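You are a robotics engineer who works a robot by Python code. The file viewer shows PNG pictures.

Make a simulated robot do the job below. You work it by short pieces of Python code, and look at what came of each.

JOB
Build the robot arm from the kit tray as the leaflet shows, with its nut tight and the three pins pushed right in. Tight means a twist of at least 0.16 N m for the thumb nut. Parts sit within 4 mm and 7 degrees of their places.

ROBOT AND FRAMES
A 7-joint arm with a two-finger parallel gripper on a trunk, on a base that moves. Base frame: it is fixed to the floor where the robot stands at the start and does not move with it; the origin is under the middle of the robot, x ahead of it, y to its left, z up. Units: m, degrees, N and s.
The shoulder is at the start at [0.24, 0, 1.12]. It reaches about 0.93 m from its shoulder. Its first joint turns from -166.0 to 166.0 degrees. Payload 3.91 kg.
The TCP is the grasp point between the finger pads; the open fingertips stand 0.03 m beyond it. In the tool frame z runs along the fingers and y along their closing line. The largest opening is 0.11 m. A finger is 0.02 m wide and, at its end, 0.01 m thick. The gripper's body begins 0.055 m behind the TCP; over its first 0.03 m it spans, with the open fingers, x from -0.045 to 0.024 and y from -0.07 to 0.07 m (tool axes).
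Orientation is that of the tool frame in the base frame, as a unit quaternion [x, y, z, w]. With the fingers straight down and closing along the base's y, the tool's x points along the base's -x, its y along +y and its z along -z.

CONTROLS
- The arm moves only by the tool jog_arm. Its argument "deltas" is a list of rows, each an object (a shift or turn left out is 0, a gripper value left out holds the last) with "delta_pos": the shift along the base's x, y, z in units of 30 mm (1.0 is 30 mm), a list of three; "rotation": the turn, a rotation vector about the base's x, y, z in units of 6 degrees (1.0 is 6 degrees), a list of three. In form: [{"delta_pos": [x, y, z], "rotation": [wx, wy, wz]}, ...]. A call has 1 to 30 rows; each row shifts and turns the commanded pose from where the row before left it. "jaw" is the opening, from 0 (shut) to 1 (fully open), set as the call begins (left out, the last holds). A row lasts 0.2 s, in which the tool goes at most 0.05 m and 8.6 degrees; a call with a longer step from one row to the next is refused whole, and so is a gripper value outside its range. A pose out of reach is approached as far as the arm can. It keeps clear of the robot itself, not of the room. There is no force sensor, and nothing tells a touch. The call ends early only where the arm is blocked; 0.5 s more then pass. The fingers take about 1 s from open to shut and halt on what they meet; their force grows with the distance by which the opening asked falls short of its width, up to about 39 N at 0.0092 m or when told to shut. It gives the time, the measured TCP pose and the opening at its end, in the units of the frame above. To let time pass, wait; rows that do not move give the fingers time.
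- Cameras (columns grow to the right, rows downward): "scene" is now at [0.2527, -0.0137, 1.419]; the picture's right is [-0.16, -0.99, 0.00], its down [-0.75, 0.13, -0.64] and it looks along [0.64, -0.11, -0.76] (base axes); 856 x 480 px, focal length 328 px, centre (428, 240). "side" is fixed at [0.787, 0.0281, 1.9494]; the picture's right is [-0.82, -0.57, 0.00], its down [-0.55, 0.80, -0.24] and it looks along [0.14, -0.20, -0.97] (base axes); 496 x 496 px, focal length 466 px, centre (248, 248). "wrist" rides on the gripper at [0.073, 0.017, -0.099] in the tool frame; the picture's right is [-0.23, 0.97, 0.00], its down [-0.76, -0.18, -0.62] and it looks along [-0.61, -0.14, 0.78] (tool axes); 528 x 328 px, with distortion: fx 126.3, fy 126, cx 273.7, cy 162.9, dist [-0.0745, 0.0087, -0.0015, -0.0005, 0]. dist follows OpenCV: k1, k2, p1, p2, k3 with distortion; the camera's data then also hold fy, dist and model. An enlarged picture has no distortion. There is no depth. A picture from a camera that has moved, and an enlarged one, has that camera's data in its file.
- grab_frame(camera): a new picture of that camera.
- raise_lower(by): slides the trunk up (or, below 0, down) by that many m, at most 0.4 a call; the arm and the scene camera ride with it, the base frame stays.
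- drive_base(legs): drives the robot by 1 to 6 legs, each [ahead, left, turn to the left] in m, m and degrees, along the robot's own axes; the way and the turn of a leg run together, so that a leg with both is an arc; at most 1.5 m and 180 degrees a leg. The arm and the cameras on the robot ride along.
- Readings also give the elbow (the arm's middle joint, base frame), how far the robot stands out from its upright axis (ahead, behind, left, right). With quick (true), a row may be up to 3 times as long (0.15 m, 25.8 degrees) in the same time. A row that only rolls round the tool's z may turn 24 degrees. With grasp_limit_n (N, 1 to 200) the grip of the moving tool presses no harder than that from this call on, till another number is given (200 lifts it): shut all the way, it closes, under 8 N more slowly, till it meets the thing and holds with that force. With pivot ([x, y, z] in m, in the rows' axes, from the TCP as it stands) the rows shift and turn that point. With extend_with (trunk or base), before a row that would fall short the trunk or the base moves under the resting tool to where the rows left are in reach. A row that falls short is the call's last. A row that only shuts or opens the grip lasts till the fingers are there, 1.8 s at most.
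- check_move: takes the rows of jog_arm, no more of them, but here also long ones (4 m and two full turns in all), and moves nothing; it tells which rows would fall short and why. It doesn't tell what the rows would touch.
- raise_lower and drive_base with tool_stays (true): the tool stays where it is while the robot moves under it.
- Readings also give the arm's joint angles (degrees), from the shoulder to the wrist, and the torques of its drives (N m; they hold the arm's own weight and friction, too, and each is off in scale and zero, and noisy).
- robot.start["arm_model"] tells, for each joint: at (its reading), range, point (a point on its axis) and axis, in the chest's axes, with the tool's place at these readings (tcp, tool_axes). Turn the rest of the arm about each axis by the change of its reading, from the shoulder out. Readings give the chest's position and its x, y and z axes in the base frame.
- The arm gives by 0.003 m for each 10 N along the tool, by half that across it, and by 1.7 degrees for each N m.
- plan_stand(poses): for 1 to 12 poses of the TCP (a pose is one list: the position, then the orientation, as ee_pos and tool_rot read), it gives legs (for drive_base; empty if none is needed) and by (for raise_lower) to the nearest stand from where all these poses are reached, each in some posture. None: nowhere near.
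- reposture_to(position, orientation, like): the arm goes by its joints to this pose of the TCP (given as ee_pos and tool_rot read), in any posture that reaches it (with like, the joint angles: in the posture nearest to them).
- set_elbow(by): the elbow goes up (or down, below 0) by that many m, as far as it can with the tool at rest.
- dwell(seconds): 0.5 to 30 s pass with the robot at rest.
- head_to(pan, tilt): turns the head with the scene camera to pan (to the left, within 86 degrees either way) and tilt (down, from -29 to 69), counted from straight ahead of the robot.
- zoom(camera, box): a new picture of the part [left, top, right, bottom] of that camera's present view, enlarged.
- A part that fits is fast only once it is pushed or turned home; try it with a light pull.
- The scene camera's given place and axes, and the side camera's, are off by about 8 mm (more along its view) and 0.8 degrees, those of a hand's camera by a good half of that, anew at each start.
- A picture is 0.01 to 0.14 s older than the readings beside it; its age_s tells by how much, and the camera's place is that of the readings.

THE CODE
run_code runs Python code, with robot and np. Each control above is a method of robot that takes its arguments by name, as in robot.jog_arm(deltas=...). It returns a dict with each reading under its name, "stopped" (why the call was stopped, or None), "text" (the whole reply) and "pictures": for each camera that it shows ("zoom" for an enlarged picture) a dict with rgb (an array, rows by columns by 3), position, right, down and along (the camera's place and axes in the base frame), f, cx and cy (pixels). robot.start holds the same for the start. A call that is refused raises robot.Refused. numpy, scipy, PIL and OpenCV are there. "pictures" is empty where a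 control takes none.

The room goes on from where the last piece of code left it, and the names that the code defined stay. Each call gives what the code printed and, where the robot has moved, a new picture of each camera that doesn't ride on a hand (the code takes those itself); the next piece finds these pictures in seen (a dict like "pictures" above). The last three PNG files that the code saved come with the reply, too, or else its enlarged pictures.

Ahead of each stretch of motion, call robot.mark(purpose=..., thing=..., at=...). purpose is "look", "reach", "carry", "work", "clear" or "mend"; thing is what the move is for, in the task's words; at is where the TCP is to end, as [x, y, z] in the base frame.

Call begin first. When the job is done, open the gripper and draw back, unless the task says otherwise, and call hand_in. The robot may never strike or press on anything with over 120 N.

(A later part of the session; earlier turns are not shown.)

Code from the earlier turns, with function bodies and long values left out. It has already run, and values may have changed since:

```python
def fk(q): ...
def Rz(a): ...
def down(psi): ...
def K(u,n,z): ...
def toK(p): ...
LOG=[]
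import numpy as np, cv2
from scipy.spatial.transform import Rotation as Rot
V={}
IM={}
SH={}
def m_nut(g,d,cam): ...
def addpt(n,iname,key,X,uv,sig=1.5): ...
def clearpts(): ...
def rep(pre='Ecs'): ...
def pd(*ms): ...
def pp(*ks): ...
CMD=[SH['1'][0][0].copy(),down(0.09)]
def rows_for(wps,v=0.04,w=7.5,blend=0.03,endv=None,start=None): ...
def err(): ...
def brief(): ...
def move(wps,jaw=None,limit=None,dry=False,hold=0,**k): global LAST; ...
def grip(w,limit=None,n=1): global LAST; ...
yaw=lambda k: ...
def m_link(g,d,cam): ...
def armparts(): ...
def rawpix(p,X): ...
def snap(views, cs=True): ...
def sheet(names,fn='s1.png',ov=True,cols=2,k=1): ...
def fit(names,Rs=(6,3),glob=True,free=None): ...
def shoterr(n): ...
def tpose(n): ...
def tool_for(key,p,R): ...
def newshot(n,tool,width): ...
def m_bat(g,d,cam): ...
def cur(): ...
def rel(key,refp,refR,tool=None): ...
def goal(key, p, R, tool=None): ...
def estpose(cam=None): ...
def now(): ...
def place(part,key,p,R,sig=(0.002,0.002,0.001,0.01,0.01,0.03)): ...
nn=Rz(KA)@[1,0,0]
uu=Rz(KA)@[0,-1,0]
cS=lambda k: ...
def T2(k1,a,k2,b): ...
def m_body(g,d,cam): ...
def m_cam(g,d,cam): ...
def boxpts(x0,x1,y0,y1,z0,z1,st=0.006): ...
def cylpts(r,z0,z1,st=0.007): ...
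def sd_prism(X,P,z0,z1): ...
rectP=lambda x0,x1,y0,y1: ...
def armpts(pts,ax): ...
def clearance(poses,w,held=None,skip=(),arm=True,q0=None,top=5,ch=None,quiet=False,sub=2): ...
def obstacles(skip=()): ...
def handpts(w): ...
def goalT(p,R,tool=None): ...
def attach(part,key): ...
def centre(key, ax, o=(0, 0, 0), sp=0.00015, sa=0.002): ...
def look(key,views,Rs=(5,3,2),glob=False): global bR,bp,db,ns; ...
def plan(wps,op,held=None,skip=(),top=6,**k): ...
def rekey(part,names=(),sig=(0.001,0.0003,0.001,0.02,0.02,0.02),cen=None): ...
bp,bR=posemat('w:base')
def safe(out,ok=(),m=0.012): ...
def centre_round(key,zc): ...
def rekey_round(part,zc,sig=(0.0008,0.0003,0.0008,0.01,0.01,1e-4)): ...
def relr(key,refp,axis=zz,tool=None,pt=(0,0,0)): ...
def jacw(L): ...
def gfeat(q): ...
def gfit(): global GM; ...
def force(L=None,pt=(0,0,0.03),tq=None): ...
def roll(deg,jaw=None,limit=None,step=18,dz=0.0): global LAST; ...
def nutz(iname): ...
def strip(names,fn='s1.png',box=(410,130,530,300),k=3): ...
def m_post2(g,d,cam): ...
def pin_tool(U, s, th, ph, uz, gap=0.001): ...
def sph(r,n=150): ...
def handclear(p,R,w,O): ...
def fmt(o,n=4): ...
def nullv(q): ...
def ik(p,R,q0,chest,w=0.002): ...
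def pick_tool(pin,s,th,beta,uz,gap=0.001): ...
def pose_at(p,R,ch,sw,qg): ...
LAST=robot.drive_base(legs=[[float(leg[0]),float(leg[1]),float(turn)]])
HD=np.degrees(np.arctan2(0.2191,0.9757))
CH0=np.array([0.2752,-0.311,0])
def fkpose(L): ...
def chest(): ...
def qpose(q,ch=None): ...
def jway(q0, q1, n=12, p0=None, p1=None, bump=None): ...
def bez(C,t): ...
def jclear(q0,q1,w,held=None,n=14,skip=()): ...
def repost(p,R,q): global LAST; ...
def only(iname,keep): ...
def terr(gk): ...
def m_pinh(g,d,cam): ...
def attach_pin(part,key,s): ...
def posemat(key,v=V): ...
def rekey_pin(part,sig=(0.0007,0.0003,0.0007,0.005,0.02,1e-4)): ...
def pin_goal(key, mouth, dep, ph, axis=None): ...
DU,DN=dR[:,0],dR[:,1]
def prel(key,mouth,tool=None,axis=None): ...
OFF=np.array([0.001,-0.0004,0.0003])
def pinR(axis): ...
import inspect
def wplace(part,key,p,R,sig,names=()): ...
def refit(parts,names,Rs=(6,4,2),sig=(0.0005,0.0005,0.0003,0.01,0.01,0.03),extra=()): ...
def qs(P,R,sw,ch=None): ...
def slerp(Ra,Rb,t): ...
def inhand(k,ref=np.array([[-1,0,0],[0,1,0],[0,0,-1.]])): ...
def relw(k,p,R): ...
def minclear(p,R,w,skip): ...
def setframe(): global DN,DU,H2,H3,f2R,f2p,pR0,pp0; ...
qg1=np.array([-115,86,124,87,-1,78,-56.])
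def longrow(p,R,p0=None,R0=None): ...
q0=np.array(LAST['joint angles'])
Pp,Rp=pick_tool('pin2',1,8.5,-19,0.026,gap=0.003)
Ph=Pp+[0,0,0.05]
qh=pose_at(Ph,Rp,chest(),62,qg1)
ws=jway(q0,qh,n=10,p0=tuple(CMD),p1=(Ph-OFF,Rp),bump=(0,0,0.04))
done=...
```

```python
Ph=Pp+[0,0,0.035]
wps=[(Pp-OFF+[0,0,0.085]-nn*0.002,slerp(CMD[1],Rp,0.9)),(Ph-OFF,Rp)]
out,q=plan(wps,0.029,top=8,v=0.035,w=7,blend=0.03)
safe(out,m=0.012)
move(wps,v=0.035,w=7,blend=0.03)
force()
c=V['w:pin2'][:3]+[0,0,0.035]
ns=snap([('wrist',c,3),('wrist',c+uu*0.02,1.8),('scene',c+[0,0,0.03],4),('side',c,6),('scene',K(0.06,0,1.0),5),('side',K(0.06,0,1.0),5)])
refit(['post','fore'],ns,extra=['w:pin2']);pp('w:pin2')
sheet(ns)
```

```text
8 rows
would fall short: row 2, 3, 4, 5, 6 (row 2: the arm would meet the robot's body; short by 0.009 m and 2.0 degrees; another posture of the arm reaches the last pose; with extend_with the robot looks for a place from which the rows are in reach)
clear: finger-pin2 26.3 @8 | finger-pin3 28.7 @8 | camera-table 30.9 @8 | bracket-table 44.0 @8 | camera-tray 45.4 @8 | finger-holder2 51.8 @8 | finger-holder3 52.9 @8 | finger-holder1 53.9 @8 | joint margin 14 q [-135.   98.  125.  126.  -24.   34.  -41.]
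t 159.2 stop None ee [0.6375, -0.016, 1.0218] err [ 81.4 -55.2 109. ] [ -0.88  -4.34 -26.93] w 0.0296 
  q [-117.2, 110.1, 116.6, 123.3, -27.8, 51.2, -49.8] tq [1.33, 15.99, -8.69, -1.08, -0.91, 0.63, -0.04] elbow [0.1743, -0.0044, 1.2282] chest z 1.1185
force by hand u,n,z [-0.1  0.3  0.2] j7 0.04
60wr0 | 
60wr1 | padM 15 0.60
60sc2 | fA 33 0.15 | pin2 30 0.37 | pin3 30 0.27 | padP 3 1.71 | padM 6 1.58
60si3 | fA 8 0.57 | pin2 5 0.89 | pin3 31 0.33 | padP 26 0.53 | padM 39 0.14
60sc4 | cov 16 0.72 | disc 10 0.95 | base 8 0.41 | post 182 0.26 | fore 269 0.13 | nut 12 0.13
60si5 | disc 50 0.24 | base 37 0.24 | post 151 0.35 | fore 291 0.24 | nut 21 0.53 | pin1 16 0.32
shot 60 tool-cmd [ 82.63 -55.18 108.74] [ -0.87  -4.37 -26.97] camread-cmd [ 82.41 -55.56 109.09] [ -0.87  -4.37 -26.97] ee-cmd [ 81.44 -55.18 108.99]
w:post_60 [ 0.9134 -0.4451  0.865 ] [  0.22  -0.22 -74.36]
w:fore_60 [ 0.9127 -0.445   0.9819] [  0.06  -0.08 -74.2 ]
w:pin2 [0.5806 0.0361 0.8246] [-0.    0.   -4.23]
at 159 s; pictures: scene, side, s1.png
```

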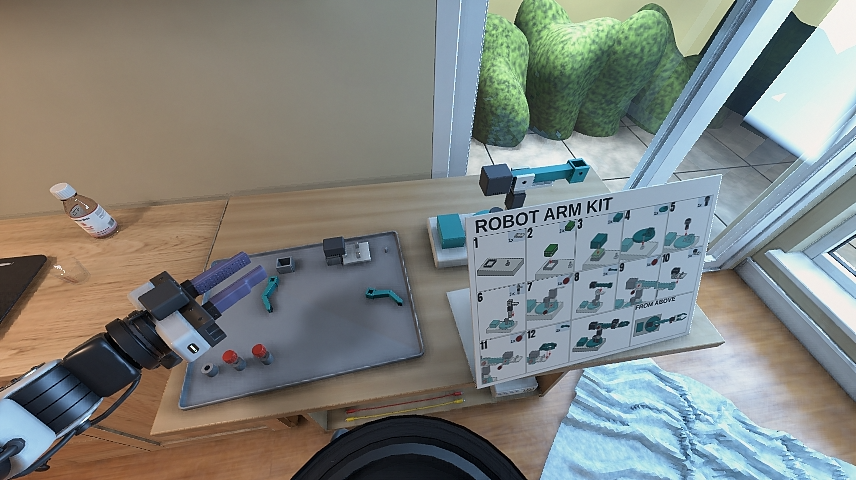

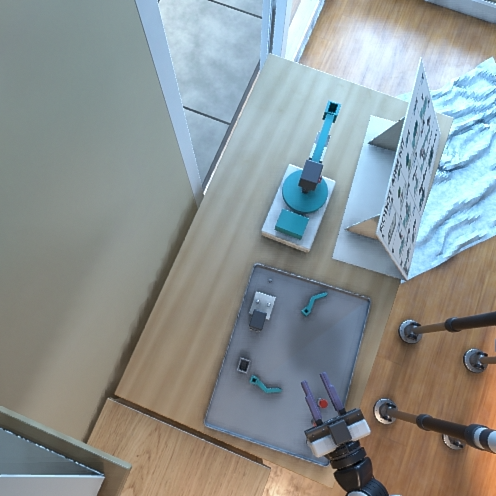

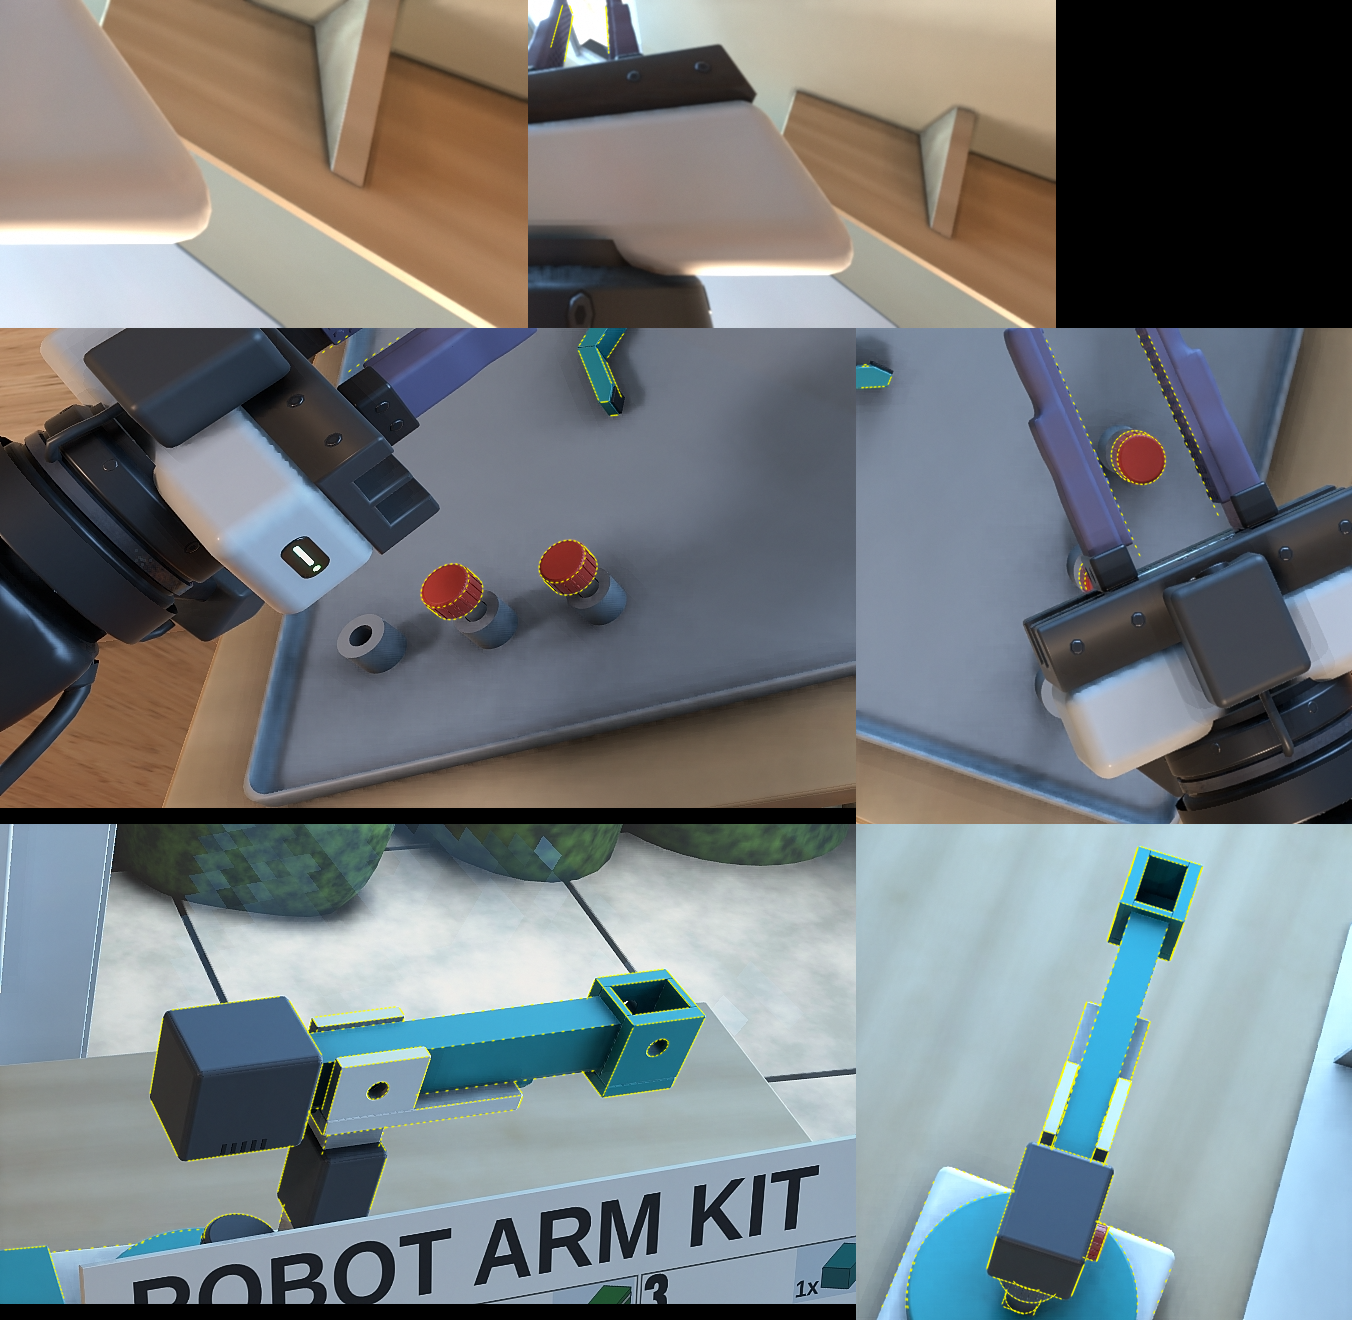

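```python
tp,tR=tpose(cur());CMD[0],CMD[1]=tp-OFF,tR
print(CMD[0],LAST['ee_pos'])
def plan(wps,op,held=None,skip=(),top=6,**k):
    rows,poses=rows_for(wps,**k);t=robot.check_move(deltas=rows[:30])['text'];print(len(rows),'rows;',t)
    out,q=clearance([tuple(CMD)]+poses,op,held,skip,top=top)
    assert t.startswith('every row'),'falls short'
    return out,q
q0=np.array(LAST['joint angles'])
robot.mark(purpose='reach',thing='pin 2',at=[float(x) for x in Pp])
done=False
for dz in(0.06,):
  for sw in(75,85,95,105,115,125):
    Pi=Pp+[0,0,dz];qi=pose_at(Pi,Rp,chest(),sw,qg1+[0,0,0,0,20,0,-20]);o=jclear(q0,qi,0.03)
    if o and o[0][1][0]<0.02: continue
    try:
        repost(Pi-OFF,Rp,qi);done=True;print('went',sw,qi.round());break
    except robot.Refused as e: print(sw,qi.round(),e)
```

```text
[ 0.6377 -0.0156  1.0212] [0.6375, -0.016, 1.0218]
joint way: camera-tray 49 @0.64 | camera-table 51 @0.86 | finger-pin2 51 @1 | finger-pin3 52 @1 | finger-holder2 77 @1 | finger-holder3 78 @1
75 [-140.   92.  117.  128.   -7.   31.  -59.] it found no way there; nothing moved
joint way: camera-tray 47 @0.57 | camera-table 50 @0.86 | finger-pin2 51 @1 | finger-pin3 52 @1 | finger-holder2 77 @1 | finger-holder3 78 @1
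85 [-144.   84.  113.  128.   12.   32.  -77.] it found no way there; nothing moved
joint way: camera-tray 45 @0.57 | camera-table 47 @0.79 | finger-pin2 51 @1 | finger-pin3 52 @1 | camera-pin2 58 @0.21 | rail-pin2 75 @0.64
95 [-148.   76.  109.  128.   30.   35.  -92.] it found no way there; nothing moved
joint way: camera-tray 42 @0.57 | camera-table 45 @0.79 | finger-pin2 51 @1 | finger-pin3 52 @0.93 | camera-pin2 55 @0.29 | rail-pin2 71 @0.64
105 [-150.   67.  106.  128.   43.   40. -104.] it found no way there; nothing moved
joint way: camera-tray 40 @0.57 | camera-table 44 @0.79 | finger-pin2 51 @1 | camera-pin2 52 @0.29 | finger-pin3 52 @1 | rail-pin2 69 @0.64
115 [-153.   58.  102.  128.   54.   47. -112.] it found no way there; nothing moved
joint way: camera-tray 38 @0.57 | camera-table 42 @0.79 | camera-pin2 49 @0.36 | finger-pin2 51 @1 | finger-pin3 52 @1 | rail-pin2 68 @0.64
125 [-155.   50.   99.  128.   62.   55. -118.] it found no way there; nothing moved
at 159 s; pictures: scene, side
```

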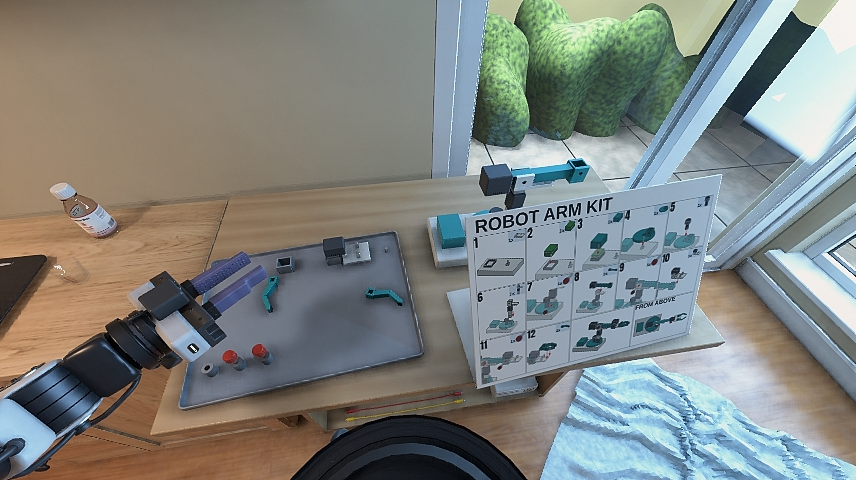

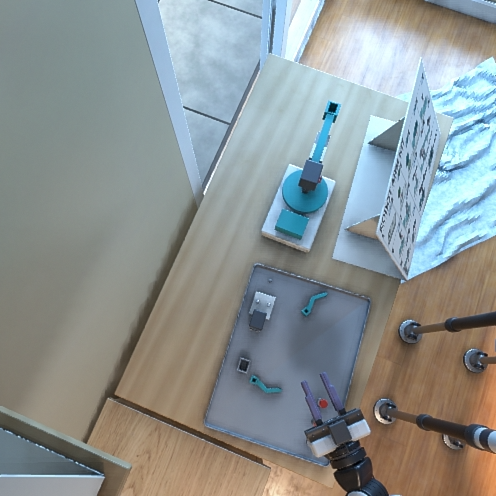

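```python
def chk(wps,**k):
    rows,poses=rows_for(wps,**k);return len(rows),robot.check_move(deltas=rows[:30])['text'][:150]
p0,R0=CMD[0].copy(),CMD[1].copy()
print(toK(p0),(bR.T@R0).round(2))
Ph=Pp+[0,0,0.035]
print('slow',chk([(Pp-OFF+[0,0,0.085],slerp(R0,Rp,0.9)),(Ph-OFF,Rp),(Pp-OFF,Rp)],v=0.012,w=2.5,blend=0.03))
print('long',robot.check_move(deltas=[longrow(Pp,Rp)])['text'])
for beta in(-25,-30,-35,-40,-45):
    p,R=pick_tool('pin2',1,8.5,beta,0.026,gap=0.003)
    print(beta,chk([(p-OFF+[0,0,0.07],R),(p-OFF,R)],v=0.03,w=6,blend=0.03))
print('left first',chk([(K(-0.56,-0.17,0.97),R0),(K(-0.56,-0.235,0.945),Rp),(Ph-OFF,Rp),(Pp-OFF,Rp)],v=0.03,w=6,blend=0.03))
print('down first',chk([(K(-0.50,-0.15,0.97),R0),(K(-0.52,-0.235,0.945),Rp),(Ph-OFF,Rp),(Pp-OFF,Rp)],v=0.03,w=6,blend=0.03))
```

```text
[-0.4464 -0.1716  1.0212] [[-0.06 -0.7   0.72]
 [-0.04  0.72  0.69]
 [-1.    0.01 -0.07]]
slow (19, "would fall short: row 2, 3, 4, 5, 6, 7, 8, 9, 10, 11 (row 2: the arm would meet the robot's body; short by 0.007 m and 2.0 degrees; another posture of")
long would fall short: row 1 (row 1: the arm would meet the robot's body; short by 0.171 m and 28.0 degrees; another posture of the arm reaches the last pose; with extend_with the robot looks for a place from which the rows are in reach)
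-25 (9, "would fall short: row 2, 3, 4, 5 (row 2: the arm would meet the robot's body; short by 0.022 m and 4.0 degrees; another posture of the arm reaches the")
-30 (9, "would fall short: row 2, 3, 4, 5 (row 2: the arm would meet the robot's body; short by 0.021 m and 3.0 degrees; another posture of the arm reaches the")
-35 (9, "would fall short: row 2, 3, 4, 5 (row 2: the arm would meet the robot's body; short by 0.018 m and 2.0 degrees; another posture of the arm reaches the")
-40 (9, "would fall short: row 2, 3, 4, 5 (row 2: the arm would meet the robot's body; short by 0.014 m and 1.0 degrees; another posture of the arm reaches the")
-45 (9, "would fall short: row 3, 4, 5 (row 3: the arm would meet the robot's body; short by 0.026 m and 1.0 degrees; another posture of the arm reaches the la")
left first (14, "would fall short: row 7, 9, 10 (row 7: the arm would meet the robot's body; short by 0.003 m and 1.0 degrees; another posture of the arm reaches the l")
down first (12, "would fall short: row 6, 8, 9 (row 6: the arm would meet the robot's body; short by 0.017 m and 5.0 degrees; another posture of the arm reaches the la")
at 159 s; pictures: scene, side
```

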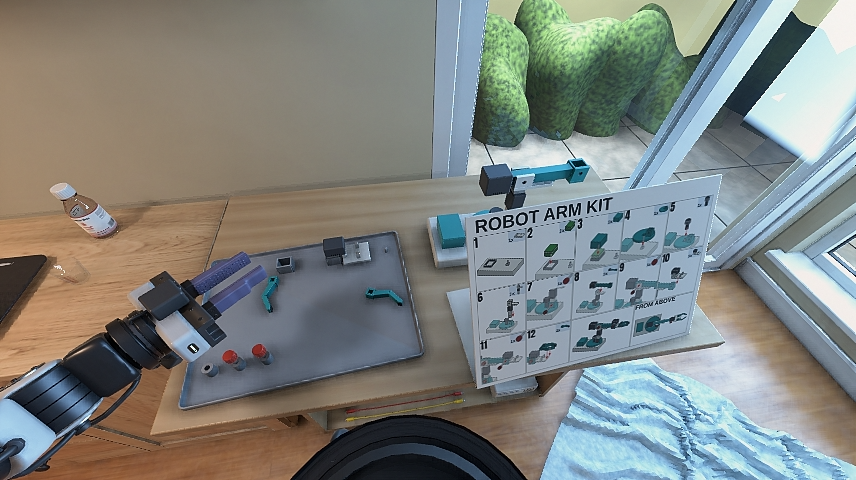

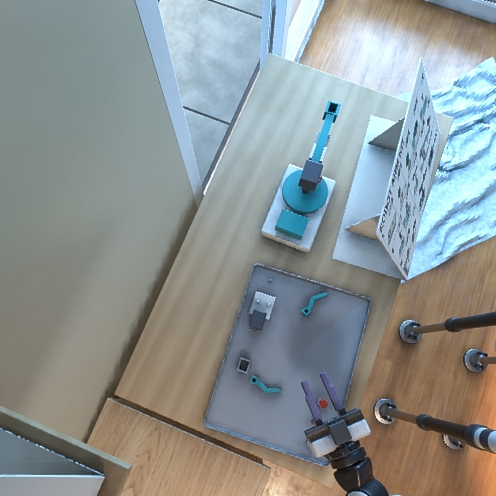

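```python
robot.mark(purpose='mend',thing='pin 2',at=[float(x) for x in CMD[0]])
LAST=robot.set_elbow(by=-0.12);brief();print(LAST['stopped'])
wps=[(Pp-OFF+[0,0,0.085]-nn*0.002,slerp(CMD[1],Rp,0.9)),(Ph-OFF,Rp),(Pp-OFF,Rp)]
out,q=plan(wps,0.029,top=8,v=0.035,w=7,blend=0.03)
```

```text
t 159.6 stop None ee [0.6375, -0.016, 1.0221] err [-0.2 -0.4  0.9] [ 0.1   0.1  -0.21] w 0.0296 
  q [-117.2, 110.2, 116.6, 123.3, -27.8, 51.3, -49.9] tq [1.3, 15.66, -8.24, -1.51, -0.88, 0.61, -0.05] elbow [0.1743, -0.0044, 1.2282] chest z 1.1185
None
8 rows; would fall short: row 1, 2, 3, 4, 5 (row 1: the arm would meet the robot's body; short by 0.006 m and 1.0 degrees; another posture of the arm reaches the last pose; with extend_with the robot looks for a place from which the rows are in reach)
clear: finger-pin2 4.8 @8 | finger-pin3 11.9 @8 | camera-table 16.0 @7 | finger-holder2 17.2 @8 | finger-holder1 20.2 @8 | finger-holder3 20.3 @8 | rail-tray 24.2 @8 | finger-tray 31.8 @8 | joint margin 14 q [-133.   95.  129.  122.  -25.   35.  -36.]
Traceback (most recent call last):
  File "code140", line 4, in <module>
    out,q=plan(wps,0.029,top=8,v=0.035,w=7,blend=0.03)
          ~~~~^^^^^^^^^^^^^^^^^^^^^^^^^^^^^^^^^^^^^^^^
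  File "code138", line 6, in plan
    assert t.startswith('every row'),'falls short'
           ~~~~~~~~~~~~^^^^^^^^^^^^^
AssertionError: falls short
at 160 s; pictures: scene, side
```

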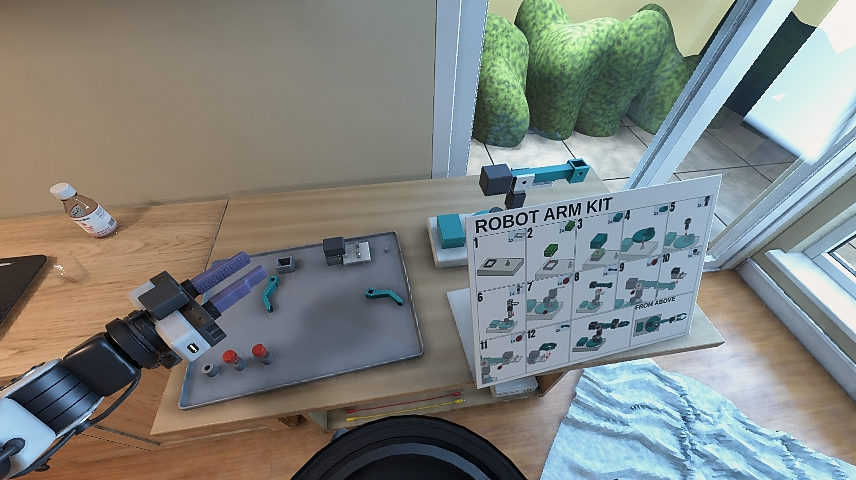

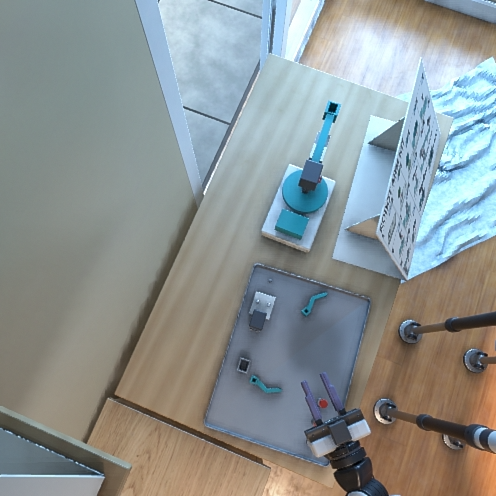

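```python
setframe()
ch0=chest();bx,by_,bh=LAST['robot x, y, heading']
def chest_at(a,l,t,dz=0):
    c=np.array([bx,by_,0]);Rh_=Rz(bh);c2=c+Rh_@[a,l,0]
    return c2+Rz(t)@(ch0[0]-c)+[0,0,dz],Rz(t)@ch0[1]
P3,R3=pick_tool('pin3',1,8.5,-17,0.026,gap=0.003)
I2=pin_tool(H2-DN*0.02,1,8.5,0,0.026);I3=pin_tool(H3-DN*0.02,1,8.5,0,0.026)
PW=(f2p+f2R@[0.123,0,0.09],down(-74));PF=(f2p+f2R@[0.2,-0.03,0.075],down(-74));PF2=(f2p+f2R@[0.2,0.03,0.075],down(-74))
qI=np.array([-20,105,100,95,75,80,-70.])
for a,l,t in[(0,0,0),(0,0,20),(0,0,30),(0,-0.1,0),(0,-0.1,15),(0,-0.12,22),(0,-0.16,20),(0,-0.2,0),(0,-0.2,10),(-0.04,-0.15,15)]:
    ch=chest_at(a,l,t);print((a,l,t),'shoulder',toK(ch[0]+ch[1]@fk(q0)[2][1]).round(2))
    for nm,(p,R),qg,sw in[('p2',(Pp,Rp),qg1,62),('p2h',(Pp+[0,0,0.07],Rp),qg1,62),('p3',(P3,R3),qg1,62),('p3h',(P3+[0,0,0.07],R3),qg1,62),('I2',I2,qI,60),('I3',I3,qI,60),('W',PW,qI-[0,0,0,0,0,0,90],60),('F',PF2,qI-[0,0,0,0,0,0,90],60)]:
        try:q=pose_at(p,R,ch,sw,qg);print('    ',nm,q.round(),end='')
        except Exception as e:print('    ',nm,'none',end='')
        if nm in('p3h','F'):print()
```

```text
(0, 0, 0) shoulder [-0.24 -0.49  1.12]
     p2 [-131.   96.  130.  122.  -28.   36.  -33.]     p2h [-135.  103.  123.  128.  -30.   35.  -40.]     p3 [-132.   96.  133.  130.  -39.   30.  -20.]     p3h [-136.  104.  125.  137.  -40.   29.  -27.]
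     I2 [-18. 121.  99. 102.  69.  75. -83.]     I3 [  2. 118. 105.  84.  68.  78. -84.]     W [   8.  117.  109.   62.   57.   88. -158.]     F [  35.  105.  118.   14.   59.   98. -141.]
(0, 0, 20) shoulder [-0.32 -0.5   1.12]
     p2 [-109.   96.  135.  134.  -46.   27.  -11.]     p2h [-113.  104.  126.  141.  -48.   26.  -18.]     p3 [-107.   95.  140.  141.  -66.   26.   14.]     p3h [-111.  104.  130.  148.  -70.   24.    8.]
     I2 [ 17. 119. 104.  88.  69.  77. -83.]     I3 [ 38. 114. 111.  63.  68.  82. -79.]     W [  51.  109.  117.   26.   58.   96. -148.]     F none
(0, 0, 30) shoulder [-0.36 -0.52  1.12]
     p2 [-94.  96. 138. 138. -65.  26.   9.]     p2h [-98. 104. 128. 146. -68.  24.   3.]     p3 [-89.  95. 143. 144. -87.  30.  35.]     p3h [-93. 103. 133. 152. -94.  27.  32.]
     I2 [ 34. 117. 108.  78.  68.  79. -80.]     I3 [ 57. 110. 114.  46.  67.  85. -72.]     W none     F none
(0, -0.1, 0) shoulder [-0.14 -0.49  1.12]
     p2 [-127.   94.  127.  105.  -21.   46.  -46.]     p2h [-130.  101.  121.  110.  -23.   46.  -52.]     p3 [-130.   95.  128.  114.  -27.   39.  -39.]     p3h [-133.  102.  122.  120.  -28.   38.  -45.]
     I2 [-35. 122.  95. 112.  70.  72. -77.]     I3 [-15. 121. 100.  99.  69.  75. -83.]     W [ -10.  121.  104.   79.   57.   84. -158.]     F [   7.  115.  111.   58.   58.   87. -153.]
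(0, -0.1, 15) shoulder [-0.2  -0.5   1.12]
     p2 [-114.   96.  129.  116.  -27.   39.  -38.]     p2h [-117.  103.  122.  122.  -28.   38.  -45.]     p3 [-115.   96.  131.  125.  -35.   33.  -27.]     p3h [-119.  103.  123.  131.  -37.   32.  -34.]
     I2 [ -9. 121.  98. 105.  69.  74. -80.]     I3 [ 11. 119. 104.  89.  69.  77. -83.]     W [  17.  118.  108.   67.   57.   86. -157.]     F [  37.  110.  115.   36.   58.   92. -148.]
(0, -0.12, 22) shoulder [-0.21 -0.51  1.12]
     p2 [-106.   96.  129.  117.  -29.   37.  -36.]     p2h [-109.  103.  122.  123.  -30.   37.  -43.]     p3 [-107.   96.  131.  125.  -39.   31.  -23.]     p3h [-110.  103.  123.  132.  -40.   30.  -31.]
     I2 [ -0. 121.  99. 102.  69.  74. -79.]     I3 [ 20. 118. 105.  86.  68.  78. -81.]     W [  27.  117.  109.   63.   57.   87. -155.]     F [  49.  107.  117.   25.   58.   95. -143.]
(0, -0.16, 20) shoulder [-0.16 -0.51  1.12]
     p2 [-106.   95.  127.  109.  -25.   43.  -43.]     p2h [-109.  102.  121.  114.  -26.   42.  -49.]     p3 [-108.   96.  129.  118.  -32.   36.  -34.]     p3h [-111.  103.  122.  124.  -33.   35.  -40.]
     I2 [-11. 122.  97. 108.  69.  73. -77.]     I3 [  9. 120. 102.  94.  69.  76. -81.]     W [  16.  119.  106.   72.   57.   85. -156.]     F [  33.  113.  113.   47.   58.   90. -149.]
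(0, -0.2, 0) shoulder [-0.04 -0.49  1.12]
     p2 [-119.   91.  124.   83.  -18.   59.  -55.]     p2h [-122.   98.  120.   88.  -19.   58.  -60.]     p3 [-124.   93.  126.   95.  -21.   50.  -50.]     p3h [-127.  100.  120.  100.  -22.   50.  -56.]
     I2 [-52. 123.  92. 118.  69.  70. -66.]     I3 [-33. 122.  96. 110.  69.  73. -77.]     W [ -26.  123.   99.   90.   57.   82. -153.]     F [ -10.  119.  106.   75.   58.   84. -152.]
(0, -0.2, 10) shoulder [-0.08 -0.49  1.12]
     p2 [-113.   93.  125.   92.  -19.   53.  -52.]     p2h [-115.  100.  120.   98.  -21.   52.  -57.]     p3 [-116.   94.  127.  103.  -24.   45.  -46.]     p3h [-119.  101.  121.  109.  -25.   44.  -51.]
     I2 [-35. 123.  94. 115.  69.  71. -71.]     I3 [-15. 122.  98. 105.  69.  74. -79.]     W [  -9.  122.  101.   86.   57.   83. -155.]     F [   7.  117.  108.   68.   58.   85. -153.]
(-0.04, -0.15, 15) shoulder [-0.15 -0.54  1.12]
     p2 [-106.   94.  127.  105.  -28.   42.  -42.]     p2h [-109.  101.  121.  111.  -29.   41.  -48.]     p3 [-107.   95.  128.  115.  -37.   35.  -32.]     p3h [-111.  103.  122.  120.  -38.   34.  -39.]
     I2 [-15. 121.  99. 102.  69.  73. -71.]     I3 [  4. 119. 104.  88.  68.  76. -76.]     W [  13.  118.  108.   65.   57.   87. -150.]     F [  33.  110.  116.   34.   58.   93. -141.]
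at 160 s; pictures: none, as the robot has not moved
```

```python
robot.mark(purpose='reach',thing='pin 2',at=[float(x) for x in Pp])
Lold=LAST
LAST=robot.drive_base(legs=[[-0.030,-0.158,20]]);brief();print(LAST['stopped'],LAST['robot x, y, heading'],LAST['chest position'])
CMD[0],CMD[1]=np.array(LAST['ee_pos']),Rot.from_quat(LAST['tool_rot']).as_matrix()
print(toK(CMD[0]),(bR.T@CMD[1]).round(2))
c=V['w:pin2'][:3]+[0,0,0.035]
ns=snap([('scene',c+[0,0,0.03],4),('side',c+[0,0,0.08],4),('scene',K(0.06,0,1.0),5),('side',K(0.06,0,1.0),5),('scene',K(-0.35,-0.05,0.85),3),('wrist',CMD[0]+CMD[1][:,2]*0.03,1.5)])
sheet(ns)
```

```text
t 161.6 stop None ee [0.5254, -0.018, 1.02] err [-112.3   -2.4   -1.2] [-0.13 -0.03 20.59] w 0.0296 
  q [-117.2, 110.1, 116.6, 123.3, -27.8, 51.3, -49.9] tq [1.21, 15.31, -8.93, -1.09, -0.82, 0.74, -0.1] elbow [0.0906, -0.1701, 1.227] chest z 1.1203
None [0.1759, -0.4954, 33.3] [0.2893, -0.4212, 1.1203]
[-0.4691 -0.2816  1.02  ] [[-0.04 -0.9   0.43]
 [-0.06  0.43  0.9 ]
 [-1.    0.01 -0.07]]
at 162 s; pictures: scene, side, s1.png
```

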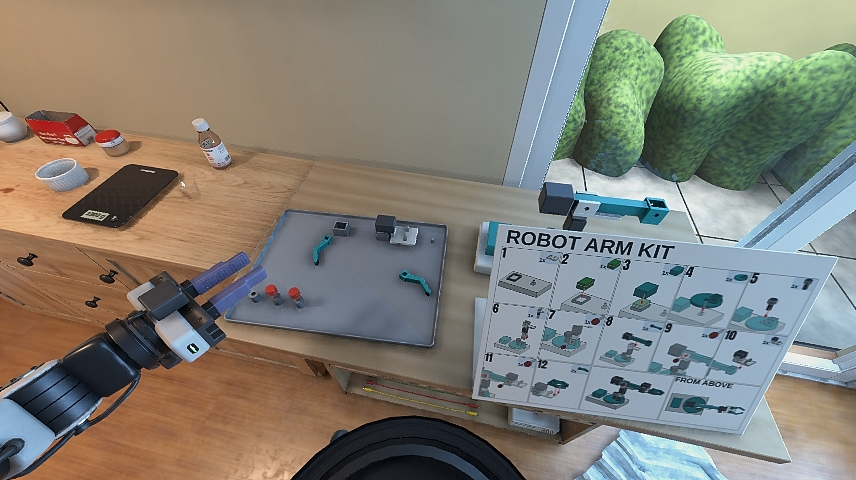

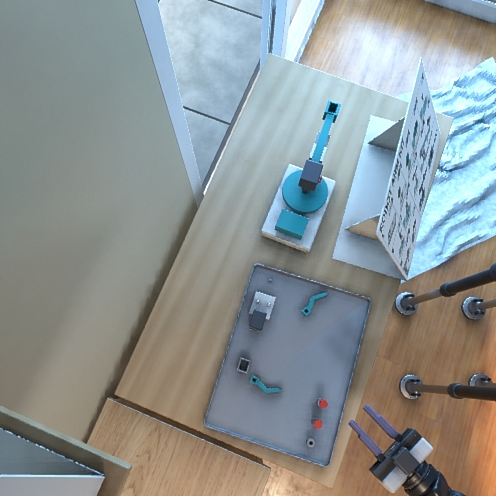

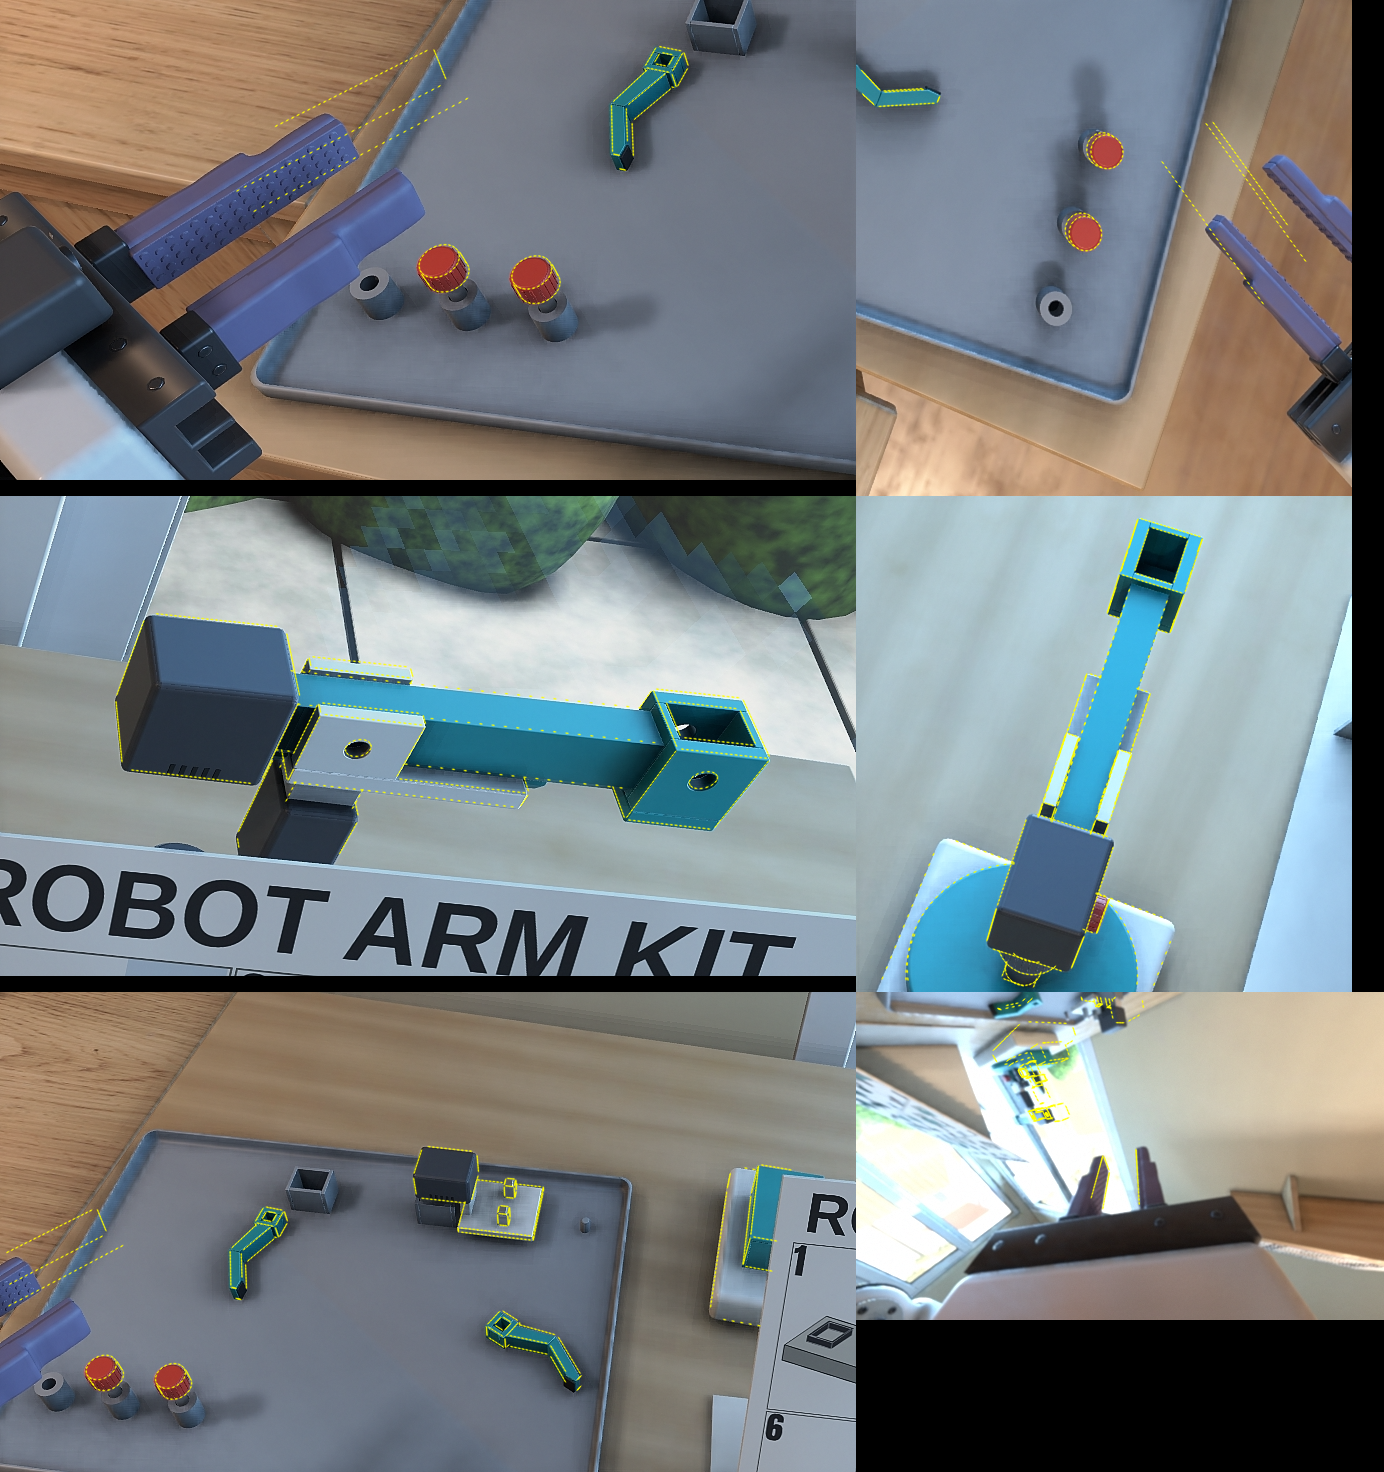

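```python
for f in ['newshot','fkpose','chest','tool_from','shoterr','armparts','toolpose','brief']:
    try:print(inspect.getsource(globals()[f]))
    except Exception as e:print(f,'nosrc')
print(SH[cur()],V['s:'+cur()],tpose(cur()),fkpose(LAST),CMD)
```

```text
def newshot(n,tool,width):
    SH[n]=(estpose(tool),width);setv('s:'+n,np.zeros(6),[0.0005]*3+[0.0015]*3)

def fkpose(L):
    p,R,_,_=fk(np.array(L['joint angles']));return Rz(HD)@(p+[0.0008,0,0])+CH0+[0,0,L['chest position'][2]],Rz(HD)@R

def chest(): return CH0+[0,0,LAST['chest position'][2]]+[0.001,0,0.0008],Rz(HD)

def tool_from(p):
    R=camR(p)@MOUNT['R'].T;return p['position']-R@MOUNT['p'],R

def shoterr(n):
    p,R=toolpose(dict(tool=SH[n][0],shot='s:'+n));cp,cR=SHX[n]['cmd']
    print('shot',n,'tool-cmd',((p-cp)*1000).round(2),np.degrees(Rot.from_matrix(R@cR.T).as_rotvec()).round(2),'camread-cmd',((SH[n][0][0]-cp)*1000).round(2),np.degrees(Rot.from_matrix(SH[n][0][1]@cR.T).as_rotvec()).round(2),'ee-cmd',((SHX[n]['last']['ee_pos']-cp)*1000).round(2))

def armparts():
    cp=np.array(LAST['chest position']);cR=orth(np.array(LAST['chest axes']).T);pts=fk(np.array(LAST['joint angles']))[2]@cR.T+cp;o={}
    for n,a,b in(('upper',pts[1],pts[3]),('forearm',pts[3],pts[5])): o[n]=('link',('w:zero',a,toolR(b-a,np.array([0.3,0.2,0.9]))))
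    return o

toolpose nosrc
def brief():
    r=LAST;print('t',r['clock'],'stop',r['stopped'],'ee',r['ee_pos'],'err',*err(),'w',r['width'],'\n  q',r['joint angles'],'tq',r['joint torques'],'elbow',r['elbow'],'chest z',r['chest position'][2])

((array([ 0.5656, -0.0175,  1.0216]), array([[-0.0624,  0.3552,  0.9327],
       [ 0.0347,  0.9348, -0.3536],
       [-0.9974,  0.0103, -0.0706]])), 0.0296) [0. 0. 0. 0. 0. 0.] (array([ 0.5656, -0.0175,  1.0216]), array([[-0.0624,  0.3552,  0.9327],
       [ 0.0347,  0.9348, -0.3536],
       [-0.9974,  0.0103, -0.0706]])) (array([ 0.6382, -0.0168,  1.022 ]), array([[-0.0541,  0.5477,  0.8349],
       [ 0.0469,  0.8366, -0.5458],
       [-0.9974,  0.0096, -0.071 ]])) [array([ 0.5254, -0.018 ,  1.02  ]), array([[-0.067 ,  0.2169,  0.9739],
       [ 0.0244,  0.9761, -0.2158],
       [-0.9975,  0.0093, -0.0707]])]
at 162 s; pictures: none, as the robot has not moved
```

```python
print(CH0,HD,[ (L[2]['chest position'],round(np.degrees(np.arctan2(L[2]['chest axes'][0][1],L[2]['chest axes'][0][0])),3)) for L in LOG[-4:]])
ax=LAST['chest axes'];HD=float(np.degrees(np.arctan2(ax[0][1],ax[0][0])));CH0=np.array([*LAST['chest position'][:2],0]);print(CH0,HD)
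for n in ns: IM[n]['skip']=list(IM[n]['parts'])
ns=snap([('scene',c+[0,0,0.03],4),('side',c+[0,0,0.08],4),('scene',K(0.06,0,1.0),5),('side',K(0.06,0,1.0),5),('scene',K(-0.35,-0.05,0.85),3)])
fit(ns,(6,4,2),glob=False,free=['s:'+cur(),'cs#'+cur()]);shoterr(cur());print(V['cs#'+cur()]*1000, fkpose(LAST)[0]-CMD[0])
Ph=Pp+[0,0,0.035]
wps=[(Pp-OFF+[0,0,0.075]-nn*0.004,Rp),(Ph-OFF,Rp)]
out,q=plan(wps+[(Pp-OFF,Rp)],0.029,top=8,v=0.035,w=7,blend=0.03)
```

```text
[ 0.2752 -0.311   0.    ] 12.656207410250115 [([0.2751, -0.3106, 1.1243], np.float64(12.656)), ([0.2765, -0.3113, 1.1127], np.float64(12.656)), ([0.2765, -0.3113, 1.1123], np.float64(12.656)), ([0.276, -0.3099, 1.1185], np.float64(12.656))]
[ 0.2893 -0.4212  0.    ] 33.237164739702976
62sc0 | fA 81 0.15 | pin2 28 0.34 | pin3 29 0.36 | padP 52 0.28 | padM 28 0.07
62si1 | fA 35 0.31 | pin2 19 0.43 | pin3 20 0.28 | padP 20 0.29 | padM 26 0.49
62sc2 | post 177 0.37 | fore 275 0.15
62si3 | disc 50 0.20 | base 37 0.24 | post 151 0.35 | fore 290 0.23 | nut 21 0.55 | pin1 16 0.31
62sc4 | cov 50 0.50 | base 32 0.41 | wr 141 0.28 | fA 69 0.13 | fB 74 0.14 | pin2 25 0.32 | pin3 25 0.31 | padP 10 0.18 | padM 8 0.08
shot 62 tool-cmd [0.84 0.28 1.  ] [ 0.05 -0.02 -0.06] camread-cmd [0.81 0.05 1.64] [ 0.05 -0.02 -0.06] ee-cmd [0. 0. 0.]
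[ 0.755   0.1645 -0.2967 -0.6179 -0.7134 -0.0661] [ 0.0003 -0.0001  0.002 ]
7 rows; every row is in reach
clear: finger-pin2 4.8 @7 | finger-pin3 11.9 @7 | camera-table 16.0 @6 | finger-holder2 17.2 @7 | finger-holder1 20.2 @7 | finger-holder3 20.3 @7 | rail-tray 24.2 @7 | finger-tray 31.8 @7 | joint margin 15 q [-106.   94.  127.  109.  -23.   42.  -44.]
at 162 s; pictures: scene, side, 708_zoom.png, 709_zoom.png, 710_zoom.png
```

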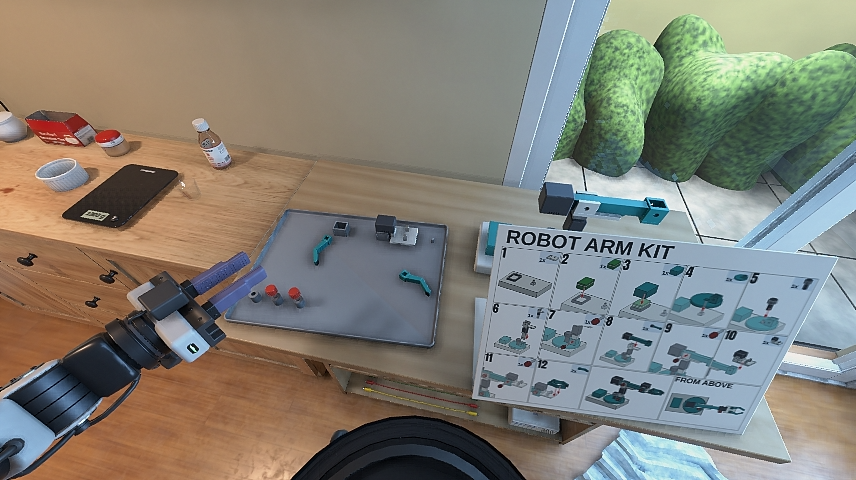

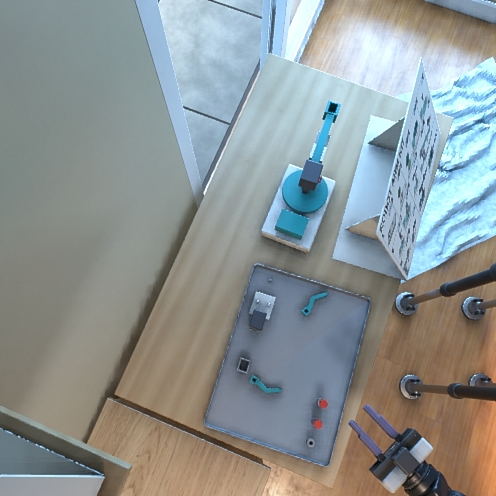

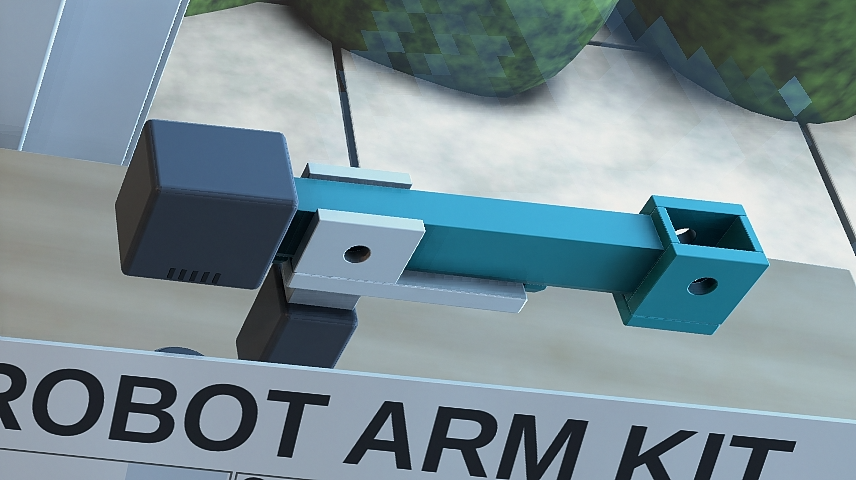

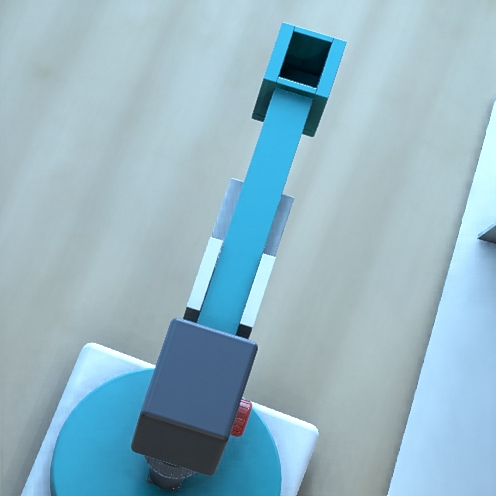

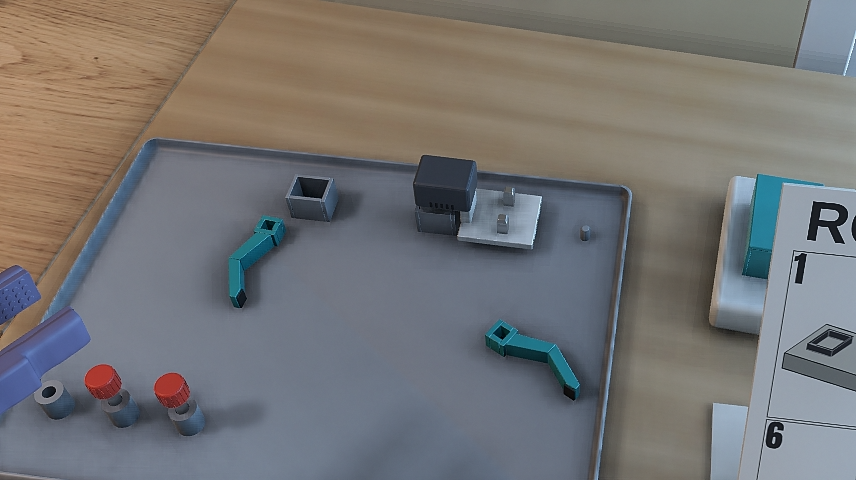

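```python
Ph=Pp+[0,0,0.02]
wps=[(Pp-OFF+[0,0,0.07]-nn*0.004,Rp),(Ph-OFF,Rp)]
out,q=plan(wps,0.029,top=5,v=0.035,w=7,blend=0.03)
move(wps,v=0.035,w=7,blend=0.03)
force()
c=V['w:pin2'][:3]+[0,0,0.04]
VQ=[('wrist',c,3.5),('wrist',c+uu*0.02,1.8),('scene',c+[0,0,0.02],6),('side',c,6),('scene',K(-0.35,-0.05,0.85),3)]
ns=snap(VQ)
fit(ns,(6,4,2),glob=False,free=['s:'+cur(),'cs#'+cur()]);shoterr(cur())
tp,tR=tpose(cur());print('tool-goal in tool axes',(Rp.T@(tp-Pp)*1000).round(2))
sheet(ns[:4])
```

```text
7 rows; every row is in reach
clear: finger-pin2 12.0 @7 | finger-pin3 16.6 @7 | camera-table 19.7 @7 | bracket-table 35.9 @7 | finger-holder2 36.9 @7 | joint margin 15 q [-107.   96.  125.  110.  -24.   42.  -45.]
t 163.3 stop None ee [0.5563, 0.0396, 0.9005] err [0.2 0.4 2.7] [0.12 0.1  0.05] w 0.0296 
  q [-106.5, 96.5, 125.0, 110.5, -24.1, 41.8, -45.3] tq [1.18, 18.29, -9.25, 0.15, -0.79, 0.57, -0.03] elbow [0.1169, -0.1113, 1.1424] chest z 1.12
force by hand u,n,z [-0.2  1.1 -0.1] j7 0.05
63wr0 | cov 27 0.90 | base 25 1.09 | post 21 0.74 | fore 4 1.65 | wr 104 0.87 | fA 55 0.75 | fB 52 0.25 | nut 12 0.43 | pin2 32 0.99 | pin3 23 1.00 | padP 20 0.69 | padM 36 0.22
63wr1 | cov 23 0.74 | disc 15 0.85 | base 33 1.18 | post 30 0.64 | fore 11 0.88 | wr 95 0.52 | fA 47 0.73 | fB 63 0.44 | nut 23 0.68 | pin1 14 0.42 | pin2 19 0.99 | pin3 21 0.98 | padP 15 0.25 | padM 24 0.38
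63sc2 | fA 53 0.37 | pin2 9 0.48 | pin3 42 0.34 | padP 59 0.44 | padM 29 0.12
63si3 | fA 8 0.47 | pin2 29 0.29 | pin3 30 0.33 | padP 28 0.36 | padM 49 1.10
63sc4 | cov 49 0.55 | base 32 0.25 | wr 142 0.29 | fA 69 0.12 | fB 74 0.13 | pin2 4 0.30 | pin3 25 0.21 | padP 22 0.19 | padM 15 0.10
shot 63 tool-cmd [1.88 0.23 2.74] [ 0.24 -0.02 -0.02] camread-cmd [1.71 0.86 2.94] [ 0.18  0.05 -0.03] ee-cmd [0.24 0.42 2.69]
tool-goal in tool axes [-22.32   0.72  -2.52]
at 163 s; pictures: scene, side, s1.png
```

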